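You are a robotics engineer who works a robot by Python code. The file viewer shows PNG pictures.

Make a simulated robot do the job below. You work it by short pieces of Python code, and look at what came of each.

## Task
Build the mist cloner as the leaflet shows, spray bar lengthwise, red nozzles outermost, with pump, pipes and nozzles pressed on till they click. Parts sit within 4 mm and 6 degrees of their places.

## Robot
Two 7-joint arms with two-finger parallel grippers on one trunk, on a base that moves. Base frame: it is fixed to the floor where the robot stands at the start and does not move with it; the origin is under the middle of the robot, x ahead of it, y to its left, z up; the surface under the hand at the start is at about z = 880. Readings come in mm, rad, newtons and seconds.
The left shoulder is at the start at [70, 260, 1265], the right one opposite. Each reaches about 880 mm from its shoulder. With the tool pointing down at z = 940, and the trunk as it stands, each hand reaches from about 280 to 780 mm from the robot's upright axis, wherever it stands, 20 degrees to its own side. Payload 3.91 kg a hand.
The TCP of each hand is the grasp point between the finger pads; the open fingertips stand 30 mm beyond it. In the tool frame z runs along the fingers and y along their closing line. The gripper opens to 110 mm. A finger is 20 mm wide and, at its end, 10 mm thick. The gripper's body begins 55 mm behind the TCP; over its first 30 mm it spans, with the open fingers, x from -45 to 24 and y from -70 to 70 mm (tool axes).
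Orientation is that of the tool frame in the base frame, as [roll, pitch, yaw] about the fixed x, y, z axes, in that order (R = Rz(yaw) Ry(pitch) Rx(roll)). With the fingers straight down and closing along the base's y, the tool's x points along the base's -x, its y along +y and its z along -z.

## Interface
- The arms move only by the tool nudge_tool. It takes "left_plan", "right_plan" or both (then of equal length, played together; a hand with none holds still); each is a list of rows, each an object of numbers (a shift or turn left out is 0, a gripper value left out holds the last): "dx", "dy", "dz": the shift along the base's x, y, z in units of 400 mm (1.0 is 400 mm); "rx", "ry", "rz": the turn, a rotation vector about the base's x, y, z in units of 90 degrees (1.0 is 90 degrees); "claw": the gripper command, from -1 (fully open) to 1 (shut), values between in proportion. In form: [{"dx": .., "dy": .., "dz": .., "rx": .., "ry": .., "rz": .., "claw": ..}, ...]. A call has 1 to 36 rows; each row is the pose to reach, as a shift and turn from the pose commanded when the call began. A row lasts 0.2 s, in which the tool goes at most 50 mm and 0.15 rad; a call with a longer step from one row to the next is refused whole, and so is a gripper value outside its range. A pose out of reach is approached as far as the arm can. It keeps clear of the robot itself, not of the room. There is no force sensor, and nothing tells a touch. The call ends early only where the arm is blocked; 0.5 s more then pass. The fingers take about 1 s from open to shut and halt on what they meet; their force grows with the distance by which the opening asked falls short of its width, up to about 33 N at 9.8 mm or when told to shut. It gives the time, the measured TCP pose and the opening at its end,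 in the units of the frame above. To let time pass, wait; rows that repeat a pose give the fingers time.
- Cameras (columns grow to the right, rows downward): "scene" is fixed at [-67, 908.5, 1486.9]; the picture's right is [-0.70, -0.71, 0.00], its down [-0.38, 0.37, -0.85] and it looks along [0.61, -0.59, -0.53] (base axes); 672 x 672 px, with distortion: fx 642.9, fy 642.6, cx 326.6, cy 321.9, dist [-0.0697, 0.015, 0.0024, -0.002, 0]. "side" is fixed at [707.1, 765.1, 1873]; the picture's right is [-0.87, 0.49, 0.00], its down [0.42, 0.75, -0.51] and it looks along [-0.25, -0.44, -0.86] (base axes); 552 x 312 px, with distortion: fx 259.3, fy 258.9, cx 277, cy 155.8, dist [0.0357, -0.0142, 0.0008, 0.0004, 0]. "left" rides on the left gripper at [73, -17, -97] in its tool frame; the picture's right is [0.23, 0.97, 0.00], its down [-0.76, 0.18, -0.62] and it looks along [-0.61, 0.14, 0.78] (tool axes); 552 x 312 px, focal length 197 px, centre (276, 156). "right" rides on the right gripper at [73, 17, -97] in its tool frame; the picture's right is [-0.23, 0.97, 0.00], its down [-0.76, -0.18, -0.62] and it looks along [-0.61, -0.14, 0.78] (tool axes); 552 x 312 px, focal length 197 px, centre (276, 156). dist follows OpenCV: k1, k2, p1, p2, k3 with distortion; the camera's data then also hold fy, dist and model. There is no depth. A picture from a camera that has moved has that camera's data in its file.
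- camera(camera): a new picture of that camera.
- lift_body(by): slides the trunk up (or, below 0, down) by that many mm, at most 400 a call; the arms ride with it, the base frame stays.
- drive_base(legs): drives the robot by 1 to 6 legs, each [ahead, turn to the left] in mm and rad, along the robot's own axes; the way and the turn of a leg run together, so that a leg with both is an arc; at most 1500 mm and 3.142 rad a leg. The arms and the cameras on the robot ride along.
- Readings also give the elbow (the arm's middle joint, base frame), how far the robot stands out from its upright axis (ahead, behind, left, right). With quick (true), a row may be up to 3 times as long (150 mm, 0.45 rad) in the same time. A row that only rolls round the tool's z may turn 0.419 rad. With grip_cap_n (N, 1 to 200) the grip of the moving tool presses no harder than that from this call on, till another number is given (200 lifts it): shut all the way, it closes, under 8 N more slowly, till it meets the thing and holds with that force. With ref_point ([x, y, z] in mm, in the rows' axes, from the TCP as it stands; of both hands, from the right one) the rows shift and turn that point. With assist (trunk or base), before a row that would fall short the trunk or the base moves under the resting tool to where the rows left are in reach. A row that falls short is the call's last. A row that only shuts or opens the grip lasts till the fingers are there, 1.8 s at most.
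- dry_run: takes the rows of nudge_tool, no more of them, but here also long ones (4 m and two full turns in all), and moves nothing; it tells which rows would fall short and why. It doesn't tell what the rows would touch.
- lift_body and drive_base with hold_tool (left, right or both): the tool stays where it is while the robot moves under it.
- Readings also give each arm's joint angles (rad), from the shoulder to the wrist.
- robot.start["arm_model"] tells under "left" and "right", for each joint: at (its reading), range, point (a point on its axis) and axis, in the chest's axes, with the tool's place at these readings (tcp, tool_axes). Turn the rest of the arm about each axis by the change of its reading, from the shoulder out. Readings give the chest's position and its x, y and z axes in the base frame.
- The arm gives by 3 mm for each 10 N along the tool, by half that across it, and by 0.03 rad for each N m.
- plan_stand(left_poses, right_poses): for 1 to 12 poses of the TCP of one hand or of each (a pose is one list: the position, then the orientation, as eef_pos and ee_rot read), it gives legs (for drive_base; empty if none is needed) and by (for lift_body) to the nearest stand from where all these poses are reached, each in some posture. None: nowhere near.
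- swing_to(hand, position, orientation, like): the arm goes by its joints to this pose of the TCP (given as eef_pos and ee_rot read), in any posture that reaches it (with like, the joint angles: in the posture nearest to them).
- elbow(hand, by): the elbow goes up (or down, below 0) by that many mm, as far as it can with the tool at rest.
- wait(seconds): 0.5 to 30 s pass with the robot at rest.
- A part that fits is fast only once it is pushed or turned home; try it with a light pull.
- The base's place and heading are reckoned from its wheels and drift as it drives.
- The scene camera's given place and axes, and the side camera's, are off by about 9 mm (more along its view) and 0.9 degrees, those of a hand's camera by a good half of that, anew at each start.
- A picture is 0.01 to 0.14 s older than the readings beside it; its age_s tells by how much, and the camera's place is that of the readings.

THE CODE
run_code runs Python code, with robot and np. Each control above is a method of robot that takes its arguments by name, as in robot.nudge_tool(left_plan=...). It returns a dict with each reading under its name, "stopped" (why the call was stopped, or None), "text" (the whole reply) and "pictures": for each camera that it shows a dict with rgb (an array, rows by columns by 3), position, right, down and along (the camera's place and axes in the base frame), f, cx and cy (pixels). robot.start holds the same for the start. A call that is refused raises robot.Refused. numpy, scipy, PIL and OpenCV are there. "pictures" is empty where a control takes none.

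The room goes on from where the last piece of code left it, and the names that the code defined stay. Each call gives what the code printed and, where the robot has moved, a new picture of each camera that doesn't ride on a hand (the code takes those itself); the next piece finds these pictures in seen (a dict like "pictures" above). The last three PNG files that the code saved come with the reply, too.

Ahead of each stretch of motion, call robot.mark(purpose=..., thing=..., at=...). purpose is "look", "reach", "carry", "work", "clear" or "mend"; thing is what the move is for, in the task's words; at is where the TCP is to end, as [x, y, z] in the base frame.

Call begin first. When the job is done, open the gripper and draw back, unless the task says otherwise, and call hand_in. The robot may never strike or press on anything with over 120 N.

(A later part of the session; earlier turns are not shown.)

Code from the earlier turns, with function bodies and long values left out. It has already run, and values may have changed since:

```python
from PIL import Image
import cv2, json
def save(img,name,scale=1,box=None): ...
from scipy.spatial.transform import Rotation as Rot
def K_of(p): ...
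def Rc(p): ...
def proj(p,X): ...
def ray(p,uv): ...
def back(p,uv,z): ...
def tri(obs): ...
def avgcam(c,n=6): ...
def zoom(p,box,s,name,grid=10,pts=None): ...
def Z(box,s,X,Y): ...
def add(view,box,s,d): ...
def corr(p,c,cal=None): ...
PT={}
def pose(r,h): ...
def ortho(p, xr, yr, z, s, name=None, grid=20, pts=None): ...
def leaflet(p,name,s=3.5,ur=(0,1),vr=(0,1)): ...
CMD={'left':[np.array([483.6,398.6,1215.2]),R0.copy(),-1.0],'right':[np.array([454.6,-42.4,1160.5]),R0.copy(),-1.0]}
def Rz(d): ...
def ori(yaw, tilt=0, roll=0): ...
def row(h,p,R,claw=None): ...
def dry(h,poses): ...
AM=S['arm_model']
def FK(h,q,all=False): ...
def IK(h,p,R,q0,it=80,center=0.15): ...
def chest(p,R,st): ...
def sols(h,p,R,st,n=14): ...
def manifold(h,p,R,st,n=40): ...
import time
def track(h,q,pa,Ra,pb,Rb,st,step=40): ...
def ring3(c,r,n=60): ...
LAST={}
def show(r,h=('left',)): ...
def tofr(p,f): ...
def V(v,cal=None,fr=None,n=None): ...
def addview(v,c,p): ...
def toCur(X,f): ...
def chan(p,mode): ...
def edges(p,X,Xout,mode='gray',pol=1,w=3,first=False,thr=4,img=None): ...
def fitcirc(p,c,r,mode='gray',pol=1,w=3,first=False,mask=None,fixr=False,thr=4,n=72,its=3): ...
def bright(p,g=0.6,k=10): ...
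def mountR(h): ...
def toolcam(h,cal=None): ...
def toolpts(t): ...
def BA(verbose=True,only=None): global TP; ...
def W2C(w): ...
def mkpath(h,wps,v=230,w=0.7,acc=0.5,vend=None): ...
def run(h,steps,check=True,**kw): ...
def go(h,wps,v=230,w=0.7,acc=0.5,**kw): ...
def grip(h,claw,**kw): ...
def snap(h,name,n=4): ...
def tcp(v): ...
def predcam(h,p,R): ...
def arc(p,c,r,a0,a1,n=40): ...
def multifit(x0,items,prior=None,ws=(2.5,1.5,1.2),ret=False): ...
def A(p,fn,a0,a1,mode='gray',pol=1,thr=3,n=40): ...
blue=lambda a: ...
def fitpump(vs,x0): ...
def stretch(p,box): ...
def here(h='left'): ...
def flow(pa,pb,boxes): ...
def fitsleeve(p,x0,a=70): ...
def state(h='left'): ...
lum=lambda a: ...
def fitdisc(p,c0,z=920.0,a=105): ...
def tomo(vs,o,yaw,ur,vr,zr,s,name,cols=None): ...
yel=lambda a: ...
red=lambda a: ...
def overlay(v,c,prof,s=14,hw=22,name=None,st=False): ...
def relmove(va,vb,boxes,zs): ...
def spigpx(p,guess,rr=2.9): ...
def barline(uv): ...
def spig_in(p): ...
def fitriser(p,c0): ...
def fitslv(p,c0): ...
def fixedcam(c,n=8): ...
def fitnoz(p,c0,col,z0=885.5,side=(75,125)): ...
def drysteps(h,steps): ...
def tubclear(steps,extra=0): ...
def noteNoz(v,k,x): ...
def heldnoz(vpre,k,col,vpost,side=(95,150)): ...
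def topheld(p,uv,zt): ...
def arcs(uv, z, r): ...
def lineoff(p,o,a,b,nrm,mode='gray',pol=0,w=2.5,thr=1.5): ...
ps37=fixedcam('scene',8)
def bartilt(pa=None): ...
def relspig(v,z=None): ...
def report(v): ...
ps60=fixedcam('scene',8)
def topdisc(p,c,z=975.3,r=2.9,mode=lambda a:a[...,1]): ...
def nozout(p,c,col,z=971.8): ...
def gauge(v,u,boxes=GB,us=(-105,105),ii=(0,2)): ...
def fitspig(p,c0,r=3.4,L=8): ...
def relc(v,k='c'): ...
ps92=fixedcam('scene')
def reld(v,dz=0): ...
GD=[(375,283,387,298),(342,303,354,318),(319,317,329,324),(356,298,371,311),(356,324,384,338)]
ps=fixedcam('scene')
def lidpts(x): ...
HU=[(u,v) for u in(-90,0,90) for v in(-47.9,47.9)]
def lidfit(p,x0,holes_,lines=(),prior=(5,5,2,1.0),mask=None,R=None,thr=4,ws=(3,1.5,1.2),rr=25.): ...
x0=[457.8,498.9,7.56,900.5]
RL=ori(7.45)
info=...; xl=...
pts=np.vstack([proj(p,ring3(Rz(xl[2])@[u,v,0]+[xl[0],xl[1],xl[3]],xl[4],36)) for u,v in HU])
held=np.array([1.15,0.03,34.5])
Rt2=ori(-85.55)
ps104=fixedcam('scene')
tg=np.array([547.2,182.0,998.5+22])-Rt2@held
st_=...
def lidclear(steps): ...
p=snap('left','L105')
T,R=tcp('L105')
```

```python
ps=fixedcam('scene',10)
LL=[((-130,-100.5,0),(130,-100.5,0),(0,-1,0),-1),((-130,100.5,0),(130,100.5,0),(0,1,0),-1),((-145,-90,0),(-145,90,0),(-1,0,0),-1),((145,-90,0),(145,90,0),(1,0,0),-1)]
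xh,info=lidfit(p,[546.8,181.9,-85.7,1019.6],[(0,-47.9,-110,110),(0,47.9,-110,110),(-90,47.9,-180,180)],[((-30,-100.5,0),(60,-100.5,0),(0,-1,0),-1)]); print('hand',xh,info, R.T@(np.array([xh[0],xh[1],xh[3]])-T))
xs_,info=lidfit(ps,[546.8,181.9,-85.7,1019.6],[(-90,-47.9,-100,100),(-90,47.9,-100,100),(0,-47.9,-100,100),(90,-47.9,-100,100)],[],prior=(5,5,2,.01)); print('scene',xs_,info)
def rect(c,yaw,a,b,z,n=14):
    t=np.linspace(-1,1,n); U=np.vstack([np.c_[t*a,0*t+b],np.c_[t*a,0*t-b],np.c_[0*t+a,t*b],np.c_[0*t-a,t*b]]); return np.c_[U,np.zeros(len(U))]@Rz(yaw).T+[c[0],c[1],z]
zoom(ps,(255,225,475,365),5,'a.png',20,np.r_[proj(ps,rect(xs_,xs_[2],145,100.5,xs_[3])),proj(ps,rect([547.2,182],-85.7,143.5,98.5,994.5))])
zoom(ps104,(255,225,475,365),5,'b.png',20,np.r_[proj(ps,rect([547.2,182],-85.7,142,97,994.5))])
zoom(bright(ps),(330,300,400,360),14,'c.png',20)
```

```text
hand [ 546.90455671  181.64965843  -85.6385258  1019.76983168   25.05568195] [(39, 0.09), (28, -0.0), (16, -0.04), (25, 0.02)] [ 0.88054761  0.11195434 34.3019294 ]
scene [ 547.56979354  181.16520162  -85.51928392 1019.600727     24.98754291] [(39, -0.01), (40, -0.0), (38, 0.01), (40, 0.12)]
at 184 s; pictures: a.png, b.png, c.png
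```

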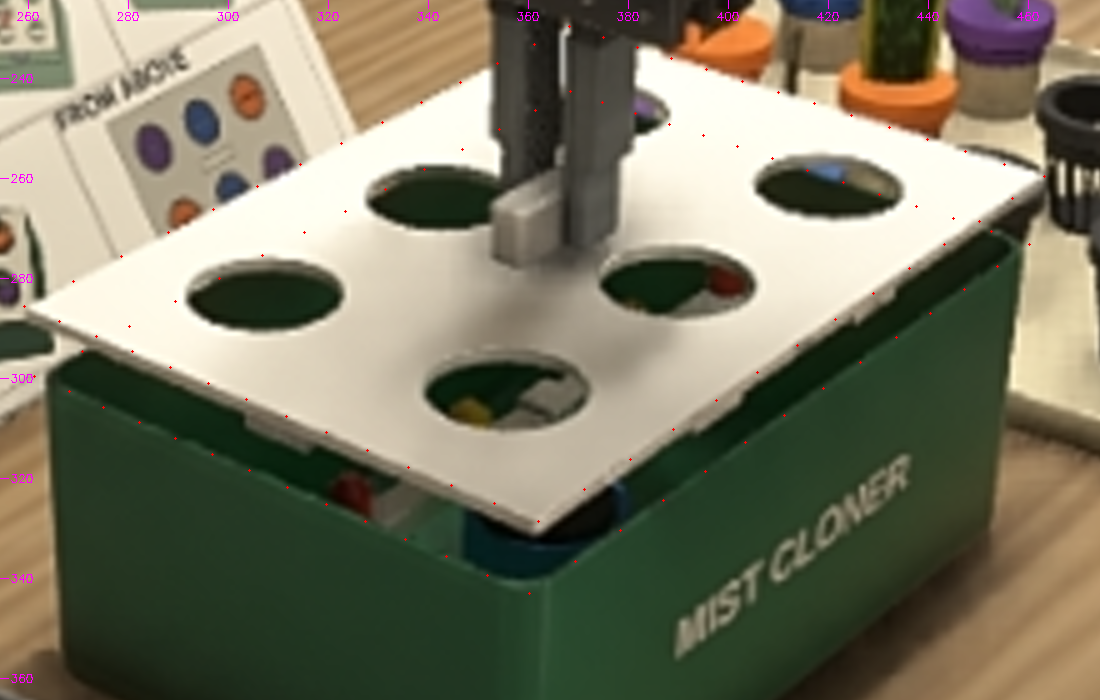

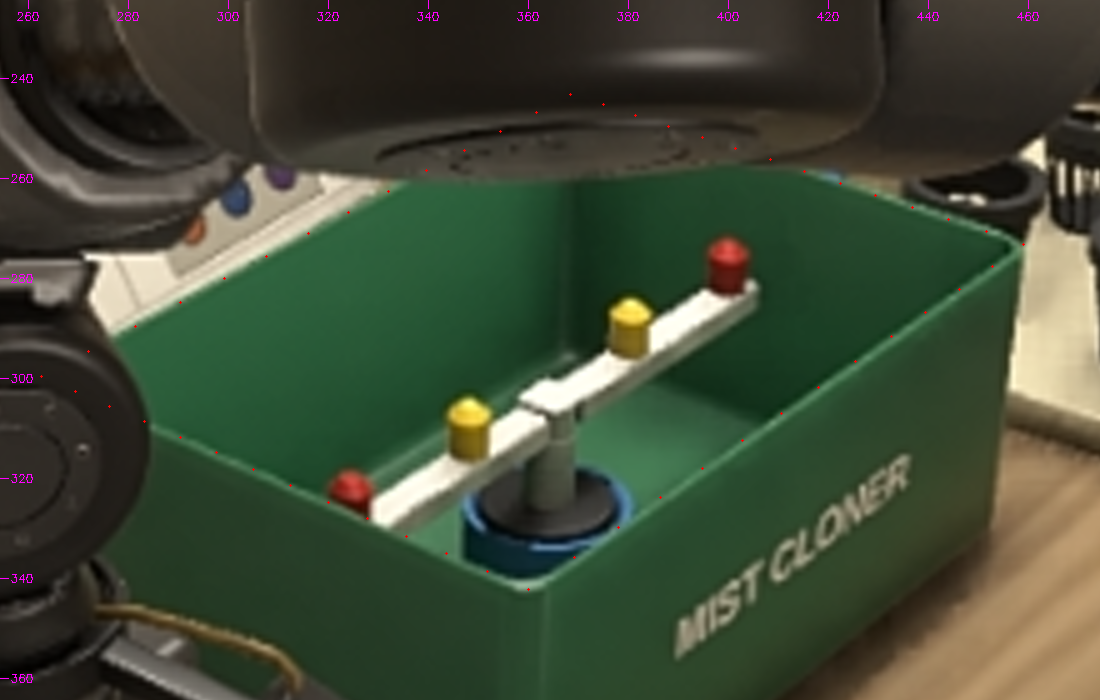

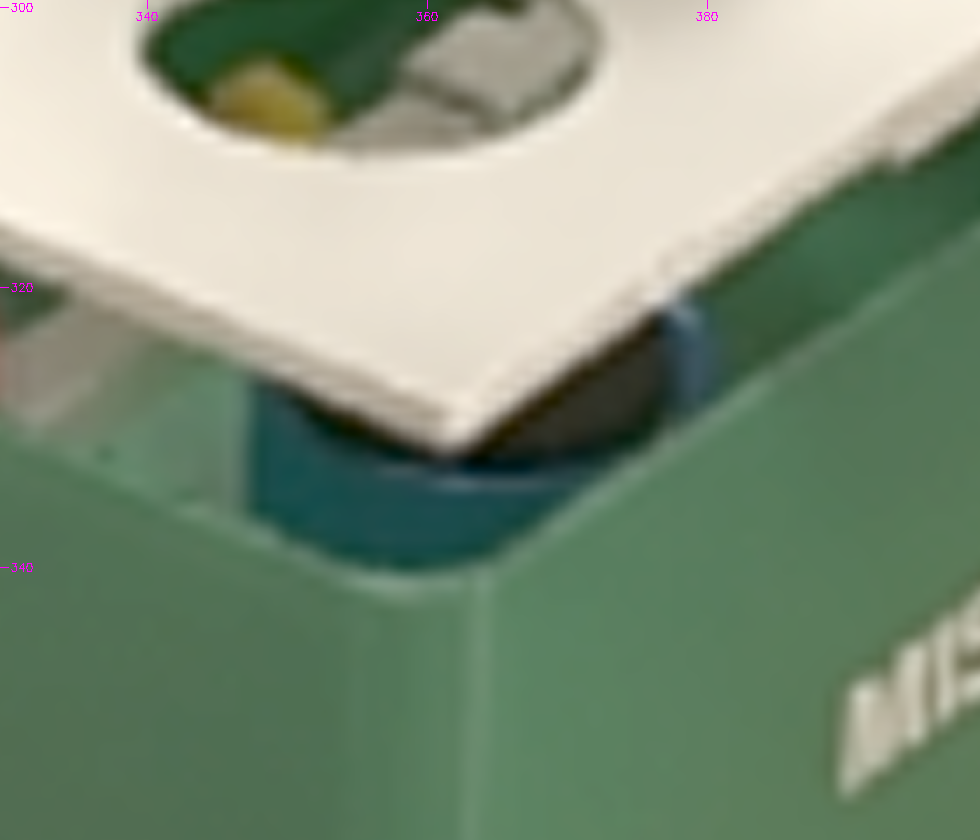

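```python
Rt2=ori(-85.65)
r=go('left',[(np.array([547.3,180.9,1038.]),Rt2,None)],v=45)
p=snap('left','L106'); T,R=tcp('L106'); print(T,T+R@held)
ps=fixedcam('scene',6); c_=T+R@held
xs_,info=lidfit(ps,[c_[0],c_[1],-85.7,c_[2]],[(-90,-47.9,-100,100),(-90,47.9,-100,100),(0,-47.9,-100,100),(90,-47.9,-100,100)],[],prior=(5,5,2,.01)); print('scene',xs_,info)
zoom(ps,(255,225,475,365),5,'a.png',20)
```

```text
t=184.8 stopped=None base=[25.4, -5.2, -0.551] chest=[25.3, -6.5, 1184.5]
 left: p=[ 548.2  181.1 1034.9] cmd=[ 547.3  180.9 1038. ] drot=[-0.23 -0.04  0.13] w=13.2 q=[-0.265, 2.286, 0.126, 2.356, -0.923, 0.335, 1.672] el=[449.7, 370.8, 1420.5]
[ 547.39496346  180.89195935 1035.62983369] [ 547.31601276  181.92414569 1001.12618522]
scene [ 547.93603307  181.27547372  -85.46758676 1001.12685937   25.00554538] [(39, -0.1), (40, 0.0), (39, -0.01), (40, 0.2)]
at 185 s; pictures: scene, side, a.png
```

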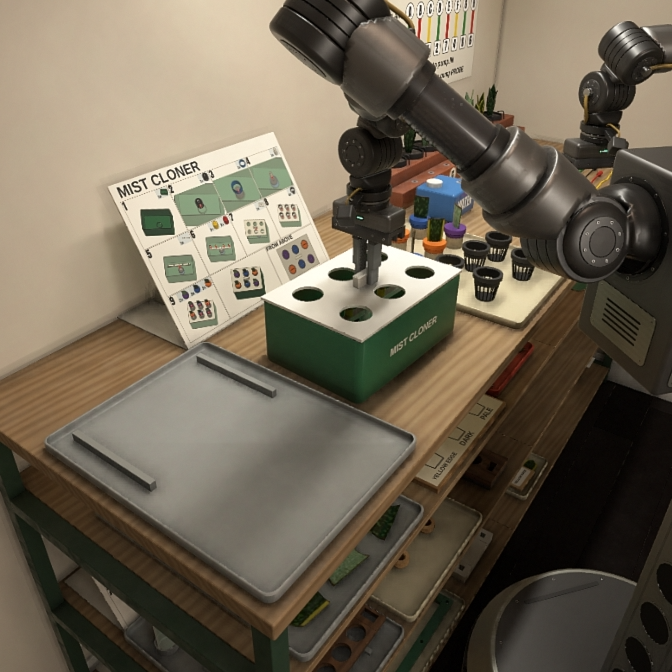

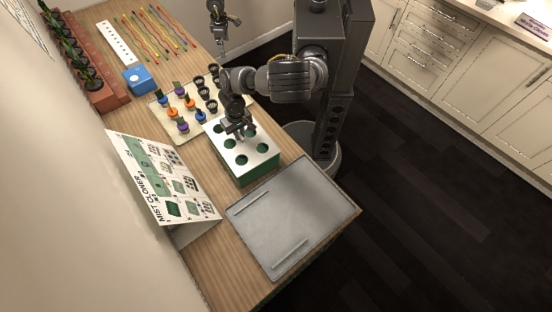

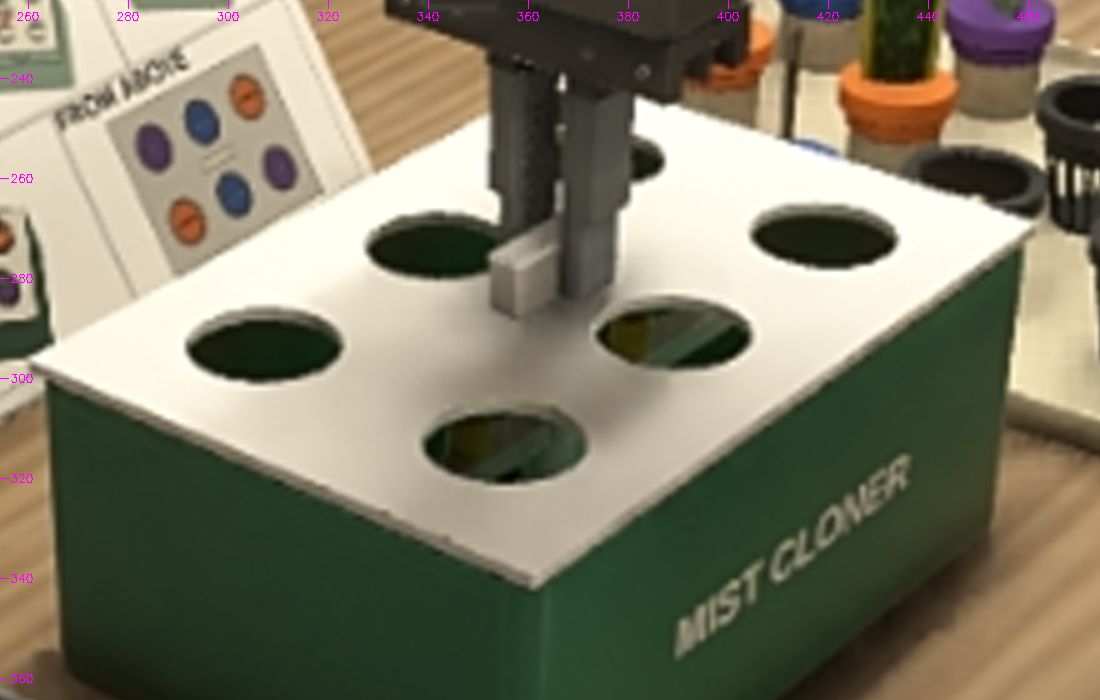

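```python
r=run('left',[(np.array([547.2,180.9,1035.0]),Rt2,1.0),(np.array([547.2,180.9,1033.0]),Rt2,1.0)],check=False)
p=snap('left','L107'); T,R=tcp('L107'); print(T,T+R@held)
print(np.array(AM['left']['range']).round(2))
QL=Rz(4.35); LCT=np.array([547.3,181.8,998.5])
HOLE={(i,j):LCT+QL@[47.9*i,90*j,0] for i in(-1,1) for j in(-1,0,1)}
print({k:v.round(1) for k,v in HOLE.items()})
st0=(25.3,-6.5,np.degrees(-0.551),1184.5)
qn=np.array(LAST['r']['left_joint angles'])
def reach(p,yaw,q0=None,h='left',st=None):
    pc,Rc_=chest(p,ori(yaw),st0 if st is None else st); return IK(h,pc,Rc_,qn if q0 is None else q0)
print(reach(T,-85.65))
for k in ['c1','c2','c3','c4','c5','c6','B1','B2','O1','O2','P1','P2']:
    P_=PT[k].copy(); P_[2]=962
    print(k,P_.round(0),[(yw,round(e,1),round(m,2),round(q[6],1)) for yw in(-180,-135,-90,-45) for q,e,m in [reach(P_,yw)]])
for k,v in HOLE.items():
  for z in(1032,1110):
    P_=v.copy(); P_[2]=z
    print(k,P_.round(0),[(yw,round(e,1),round(m,2),round(q[6],1)) for yw in(-180,-135,-90,-45) for q,e,m in [reach(P_,yw)]])
```

```text
t=185.7 stopped=None base=[25.4, -5.2, -0.551] chest=[24.8, -6.6, 1184.6]
 left: p=[ 547.2  180.4 1032.8] cmd=[ 547.2  180.9 1033. ] drot=[-0.17 -0.04  0.13] w=13.2 q=[-0.276, 2.286, 0.127, 2.354, -0.92, 0.328, 1.674] el=[454.2, 366.8, 1417.8]
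[ 547.39680346  180.6392254  1033.7051947 ] [547.35831215 181.71403658 999.20277885]
[[-1.15  2.97]
 [-0.4   2.57]
 [-2.57  2.57]
 [ 0.03  2.51]
 [-1.47  1.47]
 [-2.01  2.01]
 [-3.    3.  ]]
{(-1, -1): array([506.4,  88.4, 998.5]), (-1, 0): array([499.5, 178.2, 998.5]), (-1, 1): array([492.7, 267.9, 998.5]), (1, -1): array([601.9,  95.7, 998.5]), (1, 0): array([595.1, 185.4, 998.5]), (1, 1): array([588.2, 275.2, 998.5])}
(array([-0.28836029,  2.22551204,  0.21051618,  2.3541934 , -1.01711386,  0.33603524,  1.67399276]), np.float64(2.4227293828112024e-13), np.float64(0.15907659973856259))
c1 [ 479. -102.  962.] [(-180, np.float64(109.7), np.float64(0.0), np.float64(0.7)), (-135, np.float64(109.7), np.float64(0.0), np.float64(1.5)), (-90, np.float64(109.7), np.float64(0.0), np.float64(2.3)), (-45, np.float64(96.7), np.float64(0.0), np.float64(3.0))]
c2 [564. -97. 962.] [(-180, np.float64(73.0), np.float64(0.0), np.float64(0.4)), (-135, np.float64(73.0), np.float64(0.0), np.float64(1.2)), (-90, np.float64(73.0), np.float64(0.0), np.float64(1.9)), (-45, np.float64(73.1), np.float64(0.0), np.float64(2.7))]
c3 [ 470. -229.  962.] [(-180, np.float64(305.3), np.float64(0.0), np.float64(0.7)), (-135, np.float64(305.3), np.float64(0.0), np.float64(1.5)), (-90, np.float64(305.3), np.float64(0.0), np.float64(2.3)), (-45, np.float64(292.3), np.float64(0.0), np.float64(3.0))]
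c4 [ 563. -191.  962.] [(-180, np.float64(228.0), np.float64(0.0), np.float64(0.4)), (-135, np.float64(228.1), np.float64(0.0), np.float64(1.2)), (-90, np.float64(228.1), np.float64(0.0), np.float64(2.0)), (-45, np.float64(228.1), np.float64(0.0), np.float64(2.7))]
c5 [ 457. -317.  962.] [(-180, np.float64(444.9), np.float64(0.0), np.float64(0.7)), (-135, np.float64(444.9), np.float64(0.0), np.float64(1.5)), (-90, np.float64(444.9), np.float64(0.0), np.float64(2.3)), (-45, np.float64(426.6), np.float64(0.0), np.float64(3.0))]
c6 [ 557. -270.  962.] [(-180, np.float64(359.4), np.float64(0.0), np.float64(0.4)), (-135, np.float64(359.4), np.float64(0.0), np.float64(1.2)), (-90, np.float64(359.4), np.float64(0.0), np.float64(2.0)), (-45, np.float64(359.4), np.float64(0.0), np.float64(2.8))]
B1 [634. -66. 962.] [(-180, np.float64(31.8), np.float64(0.0), np.float64(0.1)), (-135, np.float64(31.8), np.float64(0.0), np.float64(0.9)), (-90, np.float64(31.6), np.float64(0.0), np.float64(1.7)), (-45, np.float64(30.9), np.float64(0.0), np.float64(2.5))]
B2 [ 751. -249.  962.] [(-180, np.float64(442.4), np.float64(0.0), np.float64(0.0)), (-135, np.float64(442.5), np.float64(0.0), np.float64(0.8)), (-90, np.float64(442.5), np.float64(0.0), np.float64(1.6)), (-45, np.float64(442.3), np.float64(0.0), np.float64(2.4))]
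O1 [ 649. -164.  962.] [(-180, np.float64(206.7), np.float64(0.0), np.float64(0.1)), (-135, np.float64(206.7), np.float64(0.0), np.float64(0.9)), (-90, np.float64(206.7), np.float64(0.0), np.float64(1.7)), (-45, np.float64(206.7), np.float64(0.0), np.float64(2.4))]
O2 [ 737. -151.  962.] [(-180, np.float64(261.9), np.float64(0.0), np.float64(-0.1)), (-135, np.float64(261.9), np.float64(0.0), np.float64(0.6)), (-90, np.float64(261.9), np.float64(0.0), np.float64(1.4)), (-45, np.float64(261.9), np.float64(0.0), np.float64(2.2))]
P1 [722. -54. 962.] [(-180, np.float64(75.4), np.float64(0.0), np.float64(-0.2)), (-135, np.float64(75.5), np.float64(0.0), np.float64(0.6)), (-90, np.float64(75.5), np.float64(0.0), np.float64(1.4)), (-45, np.float64(75.5), np.float64(0.0), np.float64(2.2))]
P2 [ 662. -261.  962.] [(-180, np.float64(382.7), np.float64(0.0), np.float64(0.1)), (-135, np.float64(382.8), np.float64(0.0), np.float64(0.9)), (-90, np.float64(382.8), np.float64(0.0), np.float64(1.7)), (-45, np.float64(382.7), np.float64(0.0), np.float64(2.5))]
(-1, -1) [ 506.   88. 1032.] [(-180, np.float64(0.0), np.float64(0.06), np.float64(0.4)), (-135, np.float64(0.0), np.float64(0.06), np.float64(1.2)), (-90, np.float64(0.0), np.float64(0.06), np.float64(2.0)), (-45, np.float64(0.0), np.float64(0.06), np.float64(2.8))]
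(-1, -1) [ 506.   88. 1110.] [(-180, np.float64(0.0), np.float64(0.13), np.float64(0.4)), (-135, np.float64(0.0), np.float64(0.13), np.float64(1.2)), (-90, np.float64(0.0), np.float64(0.13), np.float64(1.9)), (-45, np.float64(0.0), np.float64(0.13), np.float64(2.7))]
(-1, 0) [ 500.  178. 1032.] [(-180, np.float64(12.4), np.float64(0.0), np.float64(0.2)), (-135, np.float64(12.3), np.float64(0.0), np.float64(1.0)), (-90, np.float64(12.2), np.float64(0.0), np.float64(1.8)), (-45, np.float64(11.6), np.float64(0.0), np.float64(2.5))]
(-1, 0) [ 500.  178. 1110.] [(-180, np.float64(0.0), np.float64(0.05), np.float64(0.1)), (-135, np.float64(0.0), np.float64(0.05), np.float64(0.9)), (-90, np.float64(0.0), np.float64(0.05), np.float64(1.7)), (-45, np.float64(0.0), np.float64(0.05), np.float64(2.5))]
(-1, 1) [ 493.  268. 1032.] [(-180, np.float64(0.0), np.float64(0.01), np.float64(-0.2)), (-135, np.float64(0.0), np.float64(0.01), np.float64(0.6)), (-90, np.float64(0.0), np.float64(0.01), np.float64(1.4)), (-45, np.float64(0.0), np.float64(0.01), np.float64(2.2))]
(-1, 1) [ 493.  268. 1110.] [(-180, np.float64(0.0), np.float64(0.08), np.float64(-0.2)), (-135, np.float64(0.0), np.float64(0.08), np.float64(0.6)), (-90, np.float64(0.0), np.float64(0.08), np.float64(1.4)), (-45, np.float64(0.0), np.float64(0.08), np.float64(2.1))]
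(1, -1) [ 602.   96. 1032.] [(-180, np.float64(0.0), np.float64(0.21), np.float64(0.1)), (-135, np.float64(0.0), np.float64(0.21), np.float64(0.9)), (-90, np.float64(0.0), np.float64(0.22), np.float64(1.6)), (-45, np.float64(0.0), np.float64(0.22), np.float64(2.4))]
(1, -1) [ 602.   96. 1110.] [(-180, np.float64(0.0), np.float64(0.16), np.float64(0.0)), (-135, np.float64(0.0), np.float64(0.16), np.float64(0.8)), (-90, np.float64(0.0), np.float64(0.16), np.float64(1.6)), (-45, np.float64(0.0), np.float64(0.17), np.float64(2.4))]
(1, 0) [ 595.  185. 1032.] [(-180, np.float64(0.0), np.float64(0.33), np.float64(-0.1)), (-135, np.float64(0.0), np.float64(0.33), np.float64(0.7)), (-90, np.float64(0.0), np.float64(0.33), np.float64(1.5)), (-45, np.float64(0.0), np.float64(0.34), np.float64(2.2))]
(1, 0) [ 595.  185. 1110.] [(-180, np.float64(0.0), np.float64(0.25), np.float64(-0.2)), (-135, np.float64(0.0), np.float64(0.25), np.float64(0.6)), (-90, np.float64(0.0), np.float64(0.25), np.float64(1.4)), (-45, np.float64(0.0), np.float64(0.25), np.float64(2.2))]
(1, 1) [ 588.  275. 1032.] [(-180, np.float64(0.0), np.float64(0.36), np.float64(-0.4)), (-135, np.float64(0.0), np.float64(0.36), np.float64(0.4)), (-90, np.float64(0.0), np.float64(0.36), np.float64(1.2)), (-45, np.float64(0.0), np.float64(0.36), np.float64(2.0))]
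(1, 1) [ 588.  275. 1110.] [(-180, np.float64(0.0), np.float64(0.26), np.float64(-0.4)), (-135, np.float64(0.0), np.float64(0.26), np.float64(0.4)), (-90, np.float64(0.0), np.float64(0.26), np.float64(1.1)), (-45, np.float64(0.0), np.float64(0.26), np.float64(1.9))]
at 186 s; pictures: scene, side
```

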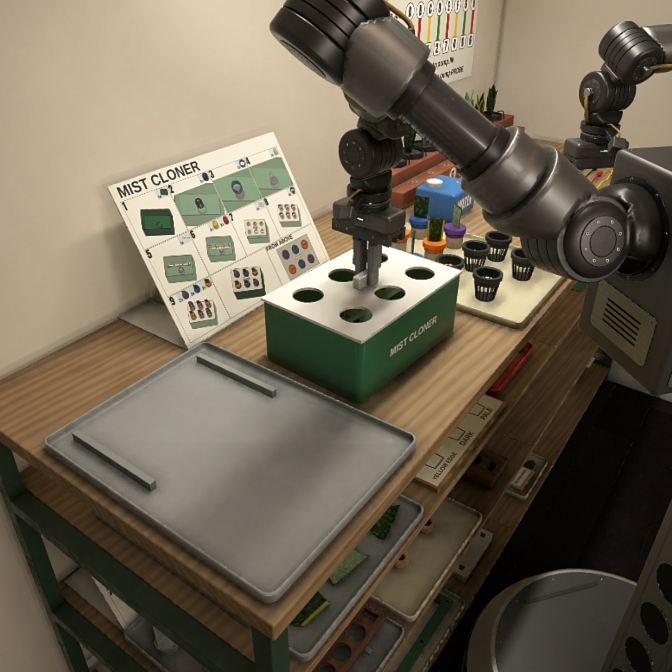

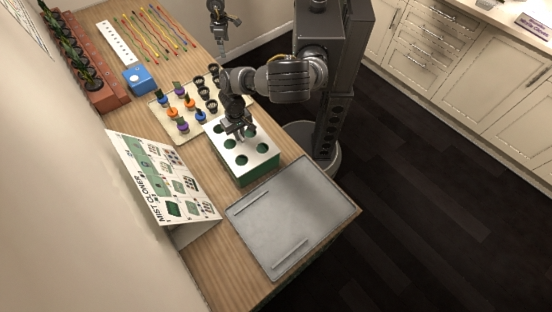

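```python
for h in('left','right'):
    print(h); 
    for k in('at','range','point','axis'): print(' ',k,np.round(AM[h][k],2).tolist())
r=LAST['r']; print(r['text'])
for k in ['c1','c5','B2']:
    P_=PT[k].copy(); P_[2]=962
    print(k,[(q.round(2).tolist(),round(m,2),el.round(0).tolist()) for q,m,el in sols('left',P_,ori(-90),st0,30)])
for k in [(-1,-1),(-1,0),(-1,1),(1,1)]:
    P_=HOLE[k].copy(); P_[2]=1035
    print(k,[(q.round(2).tolist(),round(m,2),el.round(0).tolist()) for q,m,el in sols('left',P_,ori(-90),st0,30)])
```

```text
left
  at [-0.47, 2.56, 0.39, 1.84, -0.98, 0.72, 2.5]
  range [[-1.15, 2.97], [-0.4, 2.57], [-2.57, 2.57], [0.03, 2.51], [-1.47, 1.47], [-2.01, 2.01], [-3.0, 3.0]]
  point [[69.8, 187.6, 0.1], [69.8, 260.0, 0.1], [112.4, 322.3, 84.8], [240.5, 458.1, 275.3], [442.4, 368.1, 198.4], [483.5, 398.5, 140.0], [483.5, 398.5, 85.0]]
  axis [[0.0, -1.0, -0.0], [0.89, 0.0, -0.45], [-0.38, -0.55, -0.75], [0.11, 0.77, -0.62], [-0.6, -0.45, -0.66], [-0.6, 0.8, 0.0], [-0.0, -0.0, 1.0]]
right
  at [2.07, 0.13, -1.7, 1.83, -1.38, 0.47, -3.01]
  range [[-1.15, 2.97], [-0.4, 2.57], [-2.57, 2.57], [0.03, 2.51], [-1.47, 1.47], [-2.01, 2.01], [-3.0, 3.0]]
  point [[69.8, -188.0, 0.1], [69.8, -260.3, 0.0], [168.4, -275.3, 54.2], [404.0, -279.7, 179.2], [420.0, -47.4, 154.8], [454.6, -42.7, 85.5], [454.6, -42.7, 30.5]]
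  axis [[0.0, -1.0, -0.0], [0.48, 0.0, -0.88], [0.87, -0.13, 0.48], [-0.46, 0.12, 0.88], [0.88, 0.12, 0.45], [-0.13, 0.99, 0.0], [0.0, 0.0, -1.0]]
t: 185.7
left_eef_pos: [547.2, 180.4, 1032.8]
left_ee_rot: [-3.142, 0.003, 1.649]
left_width: 13.2
left_joint angles: [-0.276, 2.286, 0.127, 2.354, -0.92, 0.328, 1.674]
left_elbow: [454.2, 366.8, 1417.8]
right_eef_pos: [391.0, -282.3, 1079.7]
right_ee_rot: [3.142, -0.004, 2.586]
right_width: 110.1
right_joint angles: [2.07, 0.133, -1.696, 1.822, -1.386, 0.468, -3.005]
right_elbow: [223.8, -456.9, 1364.3]
left joints allow a turn about the tool's z of: [4.538, -1.222]
trunk travel left (down, up): [-695.0, 245.0]
robot x, y, heading: [25.4, -5.2, -0.551]
stands out: [501.0, 284.0, 626.0, 340.0]
chest position: [24.8, -6.6, 1184.6]
chest axes: [[0.8527, -0.5225, 0.0], [0.5225, 0.8527, 0.0], [0.0, 0.0, 1.0]]
c1 [([2.01, 0.37, -2.05, 2.14, -1.09, 0.19, 2.27], np.float64(0.37), [404.0, 370.0, 143.0])]
c5 [([1.92, -0.17, -2.03, 1.35, -1.13, 0.45, 2.1], np.float64(0.23), [420.0, 168.0, 114.0])]
B2 [([1.31, -0.14, -0.09, 0.46, 0.26, -1.78, -1.11], np.float64(0.22), [439.0, 204.0, -66.0]), ([1.44, -0.07, 0.02, 0.18, -0.52, -1.63, -0.43], np.float64(0.15), [448.0, 233.0, -18.0])]
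(-1, -1) [([2.48, -0.34, 2.34, 2.45, 0.71, 0.3, 1.79], np.float64(0.07), [311.0, 157.0, 274.0]), ([-0.57, 2.36, 0.64, 2.45, -1.0, 0.32, 1.99], np.float64(0.06), [242.0, 514.0, 223.0]), ([2.38, 0.91, -2.17, 2.46, -1.25, 0.35, 2.01], np.float64(0.05), [256.0, 543.0, 171.0])]
(-1, 0) []
(-1, 1) [([2.37, 0.05, 1.79, 2.5, 0.78, 0.29, 1.13], np.float64(0.02), [338.0, 308.0, 265.0]), ([0.18, 2.23, -0.31, 2.5, -0.99, 0.31, 1.41], np.float64(0.01), [58.0, 564.0, 227.0])]
(1, 1) [([-0.06, 2.19, -0.19, 2.15, -1.01, 0.39, 1.2], np.float64(0.36), [112.0, 570.0, 214.0]), ([2.24, 0.08, 1.83, 2.15, 0.94, 0.39, 1.42], np.float64(0.36), [368.0, 320.0, 227.0])]
at 186 s; pictures: none, as the robot has not moved
```

```python
qB=np.array([2.07,0.13,-1.70,1.82,-1.39,0.47,0.])
rgR=np.array(AM['right']['range'])
def ik6(p,st,q0=qB,h='right',yaw=0,it=40):
    pc,Rc_=chest(p,ori(yaw),st); q=np.array(q0,float); rg=rgR.copy(); rg[6]=[-9,9]; mid=rg.mean(1); hw=(rg[:,1]-rg[:,0])/2
    T,Rt=FK(h,q); 
    for k in range(it):
        T,Rt,pts,axs=FK(h,q,True)
        e=np.r_[(pc-T)/300,Rot.from_matrix(Rc_@Rt.T).as_rotvec()]
        J=np.r_[np.cross(axs,T-pts).T/300,axs.T]; Jp=J.T@np.linalg.inv(J@J.T+1e-3*np.eye(6))
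        g=-((q-mid)/hw)**5/hw*0.3*(k<it-8); dq=Jp@e+(np.eye(7)-Jp@J)@g
        dq*=min(1,0.35/max(np.abs(dq).max(),1e-9)); q=np.clip(q+dq,rg[:,0],rg[:,1])
    T,Rt=FK(h,q); mm=np.minimum(q-rg[:,0],rg[:,1]-q)
    return q,np.linalg.norm(pc-T),mm.min(),mm.argmin()+1
TG={k:np.r_[PT[k][:2],962] for k in['c1','c3','c5','B2','P1']}
TG.update({'c1u':np.r_[PT['c1'][:2],1100],'c3u':np.r_[PT['c3'][:2],1100],'B2u':np.r_[PT['B2'][:2],1090]})
for k in[(-1,1),(1,1),(-1,-1)]: TG[k]=HOLE[k]+[0,0,35]; TG[k+('u',)]=HOLE[k]+[0,0,110]
def evalst(st):
    o=[]
    for k,p_ in TG.items():
        q,e,m,j=ik6(p_,st,yaw=st[2]+150); o.append((m-e/100,k,j))
    return sorted(o,key=lambda a:a[0])[:3]
t0=time.time()
for back_ in(0,60,120):
  for hd in(10,20,30,40,50):
    b=np.array([25.3,-6.5])-back_*np.array([0.8527,-0.5225])
    print(back_,hd,[(round(a,2),k,int(j)) for a,k,j in evalst((b[0],b[1],hd,1185))])
print(time.time()-t0)
```

```text
0 10 [(np.float64(-1.04), (-1, 1), 2), (np.float64(-1.01), (-1, 1, 'u'), 2), (np.float64(-1.01), (1, 1), 2)]
0 20 [(np.float64(-0.29), (1, 1), 2), (np.float64(-0.22), (1, 1, 'u'), 2), (np.float64(-0.08), 'c5', 4)]
0 30 [(np.float64(-0.38), 'c3', 4), (np.float64(-0.23), 'c5', 4), (np.float64(-0.2), 'c3u', 1)]
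0 40 [(np.float64(-1.67), 'c3u', 1), (np.float64(-0.84), 'B2u', 3), (np.float64(-0.69), 'c3', 4)]
0 50 [(np.float64(-3.38), 'B2u', 1), (np.float64(-1.54), 'c3u', 6), (np.float64(-1.04), 'c1', 4)]
60 10 [(np.float64(-1.83), 'B2u', 3), (np.float64(-1.01), 'B2', 3), (np.float64(-0.82), (1, 1, 'u'), 2)]
60 20 [(np.float64(-1.09), 'B2u', 3), (np.float64(-0.75), (1, 1, 'u'), 2), (np.float64(-0.44), (1, 1), 2)]
60 30 [(np.float64(-0.4), 'c3u', 1), (np.float64(-0.33), 'c3', 5), (np.float64(-0.17), 'B2u', 3)]
60 40 [(np.float64(-2.2), 'c3u', 1), (np.float64(-0.65), 'B2u', 3), (np.float64(-0.06), 'c1', 4)]
60 50 [(np.float64(-1.91), 'B2u', 5), (np.float64(-1.75), 'c3u', 6), (np.float64(-1.37), 'c1u', 1)]
120 10 [(np.float64(-1.82), 'B2u', 3), (np.float64(-1.48), 'B2', 3), (np.float64(-1.38), 'P1', 3)]
120 20 [(np.float64(-2.55), 'B2u', 3), (np.float64(-1.53), 'B2', 3), (np.float64(-1.23), (1, 1, 'u'), 3)]
120 30 [(np.float64(-2.4), 'B2u', 3), (np.float64(-0.76), 'B2', 3), (np.float64(-0.71), 'c3u', 1)]
120 40 [(np.float64(-2.82), 'c3u', 1), (np.float64(-2.14), 'B2u', 3), (np.float64(-0.38), 'c1u', 1)]
120 50 [(np.float64(-2.2), 'c1u', 1), (np.float64(-1.78), 'B2u', 3), (np.float64(-1.68), 'c3u', 5)]
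7.6334593296051025
at 186 s; pictures: none, as the robot has not moved
```

```python
def rotv(a,th):
    K=np.array([[0,-a[2],a[1]],[a[2],0,-a[0]],[-a[1],a[0],0]]); return np.eye(3)+np.sin(th)[:,None,None]*K+(1-np.cos(th))[:,None,None]*(K@K)
def FKv(h,q):
    m=AM[h]; N=len(q); R=np.tile(np.eye(3),(N,1,1)); t=np.zeros((N,3)); pts=[];axs=[]
    for i in range(7):
        a=np.array(m['axis'][i],float);a/=np.linalg.norm(a); p=np.array(m['point'][i],float)
        pts.append(R@p+t); axs.append(R@a); Ri=rotv(a,q[:,i]-m['at'][i])
        t=np.einsum('nij,nj->ni',R,p-Ri@p)+t; R=R@Ri
    return R@np.array(m['tcp'],float)+t, R@np.array(m['tool_axes'],float).T, np.stack(pts,1), np.stack(axs,1)
def IKv(h,P,q0,it=90):
    rg=np.array(AM[h]['range'])[:6]; mid=rg.mean(1); hw=(rg[:,1]-rg[:,0])/2; N=len(P); q=np.tile(q0,(N,1)).astype(float); T0=FKv(h,q)[0]
    for k in range(it):
        T,Rt,pts,axs=FKv(h,q); Pk=T0+(P-T0)*min(1,(k+1)/40)
        e=np.c_[(Pk-T)/300,np.cross(Rt[:,:,2],[0,0,-1])[:,:2]]
        J=np.concatenate([np.cross(axs,T[:,None]-pts).transpose(0,2,1)/300,axs.transpose(0,2,1)[:,:2]],1)[:,:,:6]
        Jp=J.transpose(0,2,1)@np.linalg.inv(J@J.transpose(0,2,1)+2e-3*np.eye(5))
        mm_lo=q[:,:6]-rg[:,0]; mm_hi=rg[:,1]-q[:,:6]
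        g=(np.exp(-mm_lo/0.25)-np.exp(-mm_hi/0.25))*0.25*(k<it-10)
        dq=np.einsum('nij,nj->ni',Jp,e)+g-np.einsum('nij,nj->ni',Jp@J,g)
        dq*=np.minimum(1,0.25/np.maximum(np.abs(dq).max(1),1e-9))[:,None]; q[:,:6]=np.clip(q[:,:6]+dq,rg[:,0],rg[:,1])
    T,Rt,pts,axs=FKv(h,q); err=np.linalg.norm(P-T,axis=1)+300*np.linalg.norm(Rt[:,:2,2],axis=1)
    mm=np.minimum(q[:,:6]-rg[:,0],rg[:,1]-q[:,:6]); return q,err,mm.min(1),pts[:,3]
gx=np.arange(100,901,25.); gy=np.arange(-950,351,25.); gz=np.array([-380,-300,-220,-140,-60,20.])
G=np.array(np.meshgrid(gx,gy,gz,indexing='ij')).reshape(3,-1).T
MAP={}
t0=time.time()
for nm,q0_ in(('A',[0.1,2.1,-0.3,1.9,-1.0,0.4,0]),('B',[2.07,0.13,-1.70,1.82,-1.39,0.47,0.])):
    print(nm,FK('right',np.array(q0_))[0].round(0),FK('right',np.array(q0_))[1][:,2].round(2))
    q,err,mm,el=IKv('right',G,np.array(q0_)); MAP[nm]=(np.where(err<1,mm,-err/100).reshape(len(gx),len(gy),len(gz)),q.reshape(len(gx),len(gy),len(gz),7))
print(time.time()-t0)
ims=[]
for nm in 'AB':
    rowi=[]
    for iz in range(6):
        M=MAP[nm][0][::-1,::-1,iz]; c_=np.zeros((*M.shape,3),np.uint8); c_[...,1]=np.clip(M/0.5,0,1)*255; c_[...,0]=(M<=0)*90; c_[...,2]=(M>0)*80
        rowi.append(np.pad(cv2.resize(c_,None,fx=6,fy=6,interpolation=cv2.INTER_NEAREST),((2,2),(2,2),(0,0)),constant_values=255))
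    ims+= [np.hstack(rowi[:3]),np.hstack(rowi[3:])]
Image.fromarray(np.vstack(ims)).save('a.png')
```

```text
A [ 371. -606. -129.] [ 0.2   0.03 -0.98]
B [ 455.  -44. -106.] [-0.01 -0.01 -1.  ]
21.923264741897583
at 186 s; pictures: a.png
```

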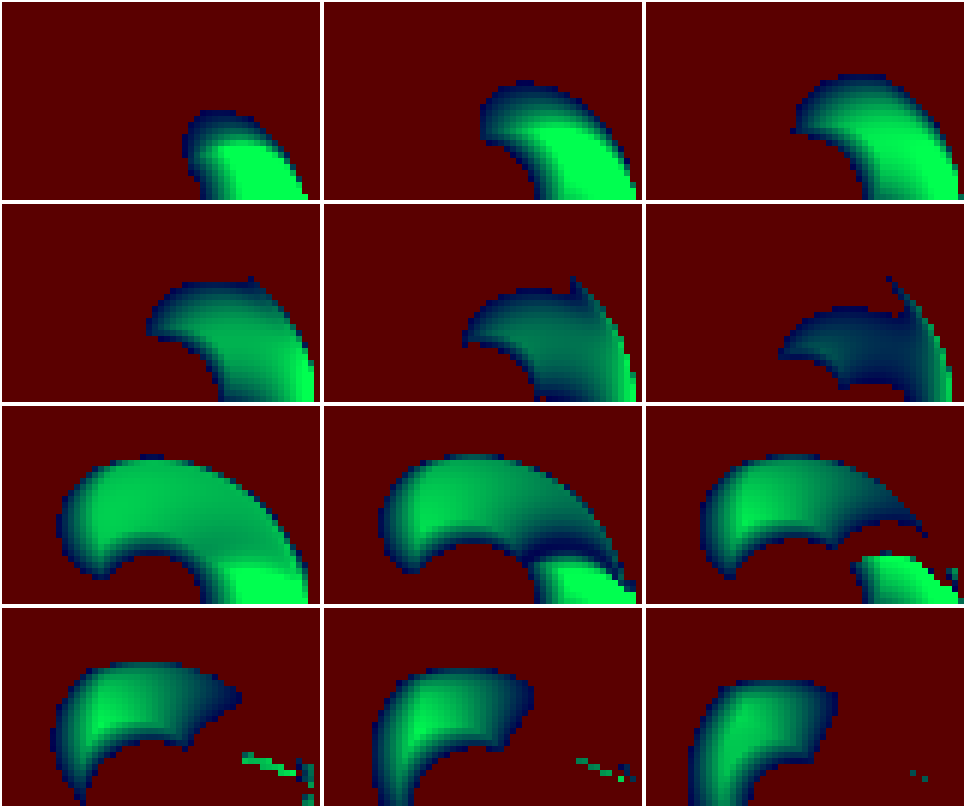

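```python
from scipy.interpolate import RegularGridInterpolator as RGI
gz=np.array([-460,-420,-380,-340,-300,-260,-220,-180,-140,-100.]); gx=np.arange(200,851,25.); gy=np.arange(-850,251,25.)
G=np.array(np.meshgrid(gx,gy,gz,indexing='ij')).reshape(3,-1).T
q,err,mm,el=IKv('right',G,qB); MB=RGI((gx,gy,gz),np.where(err<1,mm,-err/100).reshape(len(gx),len(gy),len(gz)),bounds_error=False,fill_value=-3)
QBm=q.reshape(len(gx),len(gy),len(gz),7)
TGS=[]; TN=[]
for k in['c1','c2','c3','c4','c5','c6','B1','B2','O1','O2','P1','P2']:
    for z in(960,1040): TGS.append(np.r_[PT[k][:2],z]); TN.append((k,z))
for k,v in HOLE.items():
    for z in(1032,1100): TGS.append(np.r_[v[:2],z]); TN.append((k,z))
TGS.append([500,-30,1100]); TN.append('mid')
TGS=np.array(TGS)
def evs(x,y,hd,z):
    m=MB((TGS-[x,y,z])@Rz(hd)); return m.min(),TN[m.argmin()]
for b in(0,20,40,60,80):
    bb=np.array([25.3,-6.5])-b*np.array([0.8527,-0.5225])
    res=sorted([(*evs(bb[0],bb[1],hd,z),hd,z) for hd in range(0,60,2) for z in range(1200,1421,20)],key=lambda a:-a[0])
    print('back',b,[(round(a[0],2),*a[1:]) for a in res[:3]])
res=sorted([(*evs(x,y,hd,z),x,y,hd,z) for x in range(-100,61,20) for y in range(-60,301,30) for hd in range(-10,60,5) for z in range(1240,1421,40)],key=lambda a:-a[0])
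for a in res[:8]: print(round(a[0],2),a[1:])
```

```text
back 0 [(np.float64(0.12), ('c3', 1040), 30, 1420), (np.float64(0.1), ('c3', 1040), 32, 1420), (np.float64(0.1), ('c3', 1040), 28, 1400)]
back 20 [(np.float64(0.18), ('c3', 1040), 30, 1420), (np.float64(0.16), ('c3', 1040), 32, 1420), (np.float64(0.15), ((1, 1), 1032), 28, 1400)]
back 40 [(np.float64(0.23), ((1, 1), 1032), 30, 1420), (np.float64(0.22), ('c3', 1040), 32, 1420), (np.float64(0.21), ('c3', 1040), 34, 1420)]
back 60 [(np.float64(0.27), ('c3', 1040), 32, 1420), (np.float64(0.27), ('c3', 1040), 34, 1420), (np.float64(0.21), ((1, 1), 1032), 30, 1400)]
back 80 [(np.float64(0.3), 'mid', 34, 1420), (np.float64(0.26), ((1, 1), 1032), 32, 1420), (np.float64(0.23), ('c3', 1040), 34, 1400)]
0.24 (('c6', 1040), -20, 90, 30, 1400)
0.24 (('c3', 1040), 0, 120, 25, 1400)
0.24 (((1, 1), 1032), -20, 60, 25, 1400)
0.23 (('c3', 1040), 20, 90, 20, 1400)
0.23 (('c3', 1040), -40, 30, 35, 1400)
0.23 ('mid', 40, 150, 15, 1400)
0.23 (((1, 1), 1032), 40, 120, 15, 1400)
0.23 ('mid', 20, 150, 20, 1400)
at 186 s; pictures: none, as the robot has not moved
```

```python
def arcend(a,t,b=(25.3,-6.5,-0.551)):
    ch=a*np.sinc(t/2/np.pi); return b[0]+ch*np.cos(b[2]+t/2),b[1]+ch*np.sin(b[2]+t/2),np.degrees(b[2]+t)
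res=sorted([(*evs(*arcend(a,t),z),a,round(t,2),z) for a in range(-120,1,10) for t in np.arange(0.9,1.4,0.02) for z in (1360,1380,1400,1415)],key=lambda a:-a[0])
for a in res[:6]: print(round(a[0],2),a[1:],np.round(arcend(a[2],a[3]),1))
for z in(1360,1380,1400):
    a=[a for a in res if a[4]==z][0]; print(round(a[0],2),a[1:],np.round(arcend(a[2],a[3]),1))
r=LAST['r']; pr,Rr=pose(r,'right'); print(pr,CMD['right'][0],np.degrees(Rot.from_matrix(Rr@CMD['right'][1].T).as_rotvec()))
pR=snap('right','R2'); save(pR['rgb'],'a.png',2)
```

```text
0.25 (('c3', 1040), -70, np.float64(1.2), 1415) [-40.5  -9.7  37.2]
0.25 (('c3', 1040), -70, np.float64(1.22), 1415) [-40.3 -10.4  38.3]
0.24 (('c3', 1040), -60, np.float64(1.18), 1415) [-31.2  -8.7  36. ]
0.23 (('c3', 1040), -60, np.float64(1.2), 1415) [-31.1  -9.3  37.2]
0.22 (('c3', 1040), -80, np.float64(1.22), 1400) [-49.7 -10.9  38.3]
0.22 (('c3', 1040), -50, np.float64(1.16), 1415) [-21.9  -7.9  34.9]
0.13 (('c3', 1040), -50, np.float64(1.1), 1360) [-22.2  -6.5  31.5]
0.17 (('c3', 1040), -100, np.float64(1.26), 1380) [-67.9 -13.9  40.6]
0.22 (('c3', 1040), -80, np.float64(1.22), 1400) [-49.7 -10.9  38.3]
[ 391.  -282.3 1079.7] [ 391.5 -279.7 1080.2] [0.         0.         0.11459156]
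at 186 s; pictures: a.png
```

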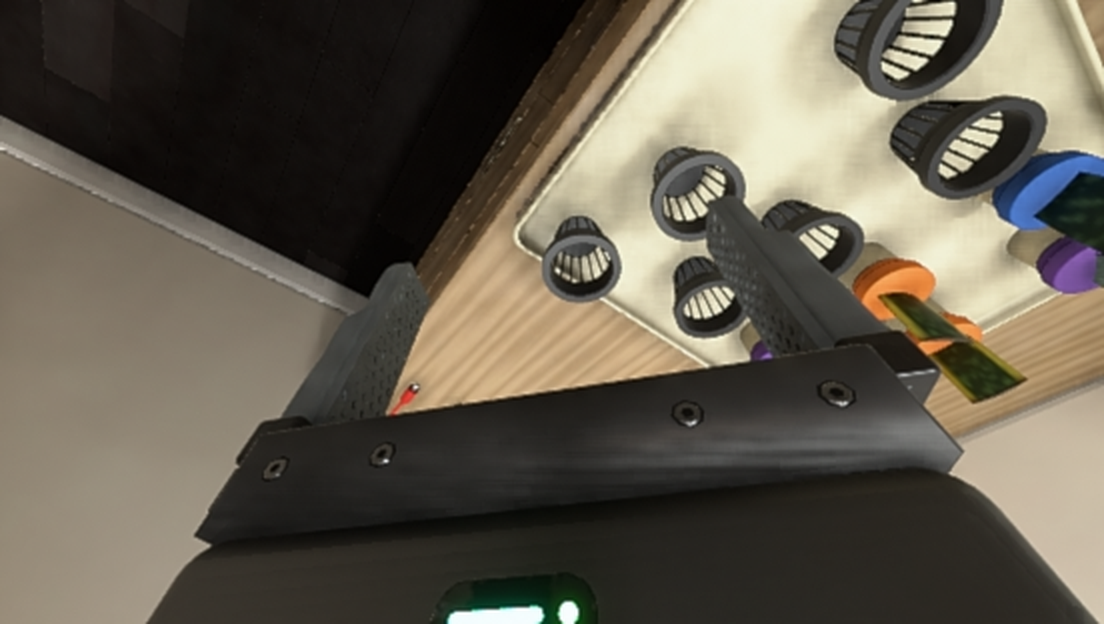

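```python
NS=(*arcend(-70,1.2),1410.)
QI=RGI((gx,gy,gz),QBm,bounds_error=False,fill_value=None)
def qat(p,yaw,st=None):
    st=NS if st is None else st; pc,Rc_=chest(p,ori(yaw),st); q=QI(pc)[0]; q[6]=0; Rt=FK('right',q)[1]; 
    a=Rot.from_matrix(Rt.T@Rc_).as_rotvec()[2]; q1=q.copy(); q1[6]=0.1; s=np.sign(Rot.from_matrix(Rt.T@FK('right',q1)[1]).as_rotvec()[2]); q[6]=a*s; return q
for k,v in HOLE.items(): print(k,qat(v+[0,0,35],4.35).round(2),qat(v+[0,0,35],184.35)[6].round(2))
for k in['c1','c2','c3','c4','c5','c6','B1','B2','O1','O2','P1','P2']: print(k,qat(np.r_[PT[k][:2],962],4.35).round(2),qat(np.r_[PT[k][:2],962],184.35)[6].round(2))
print(qat(np.array([*(Rz(NS[2])@[455,-44,0])[:2]+NS[:2],1300]),NS[2]).round(2))
```

```text
(-1, -1) [ 1.63  0.55 -2.1   1.8  -1.07 -0.06 -2.92] 0.22
(-1, 0) [ 1.62  0.32 -2.09  1.55 -1.06  0.05 -2.91] 0.23
(-1, 1) [ 1.59  0.07 -2.1   1.19 -1.08  0.2  -2.98] 0.16
(1, -1) [ 1.6   0.54 -2.09  1.42 -1.08  0.1   3.04] -0.11
(1, 0) [ 1.58  0.29 -2.1   1.13 -1.09  0.22  3.04] -0.1
(1, 1) [ 1.52 -0.05 -2.29  0.61 -1.07  0.54  2.96] -0.18
c1 [ 1.31  1.05 -1.97  2.04 -1.05 -0.39  3.06] -0.08
c2 [ 1.35  1.03 -1.95  1.75 -1.03 -0.21  2.83] -0.31
c3 [ 1.06  1.41 -1.79  2.09 -0.95 -0.4   2.7 ] -0.45
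c4 [ 1.25  1.26 -1.86  1.78 -1.   -0.21  2.62] -0.52
c5 [ 0.87  1.62 -1.75  2.05 -0.74 -0.33  2.42] -0.72
c6 [ 1.13  1.43 -1.78  1.77 -0.94 -0.18  2.44] -0.71
B1 [ 1.39  0.89 -1.97  1.43 -1.02 -0.04  2.69] -0.45
B2 [ 1.3   0.94 -2.03  0.7  -0.98  0.38  2.07] -1.08
O1 [ 1.34  1.09 -1.91  1.42 -1.01 -0.03  2.49] -0.65
O2 [ 1.35  0.85 -1.99  0.87 -1.01  0.25  2.26] -0.88
P1 [ 1.38  0.69 -2.01  0.88 -1.03  0.23  2.43] -0.71
P2 [ 1.27  1.24 -1.86  1.32 -0.99  0.04  2.26] -0.89
[ 2.27  0.08 -2.01  1.87 -1.    0.56 -2.92]
at 186 s; pictures: none, as the robot has not moved
```

```python
ps=fixedcam('scene',12)
zoom(bright(ps,0.7,6),(440,225,545,310),10,'a.png',10)
zoom(bright(pR,0.7,6),(405,0,552,150),7,'b.png',10)
zoom(bright(ps92,0.7,6),(375,195,480,270),10,'c.png',10)
```

```text
at 186 s; pictures: a.png, b.png, c.png
```

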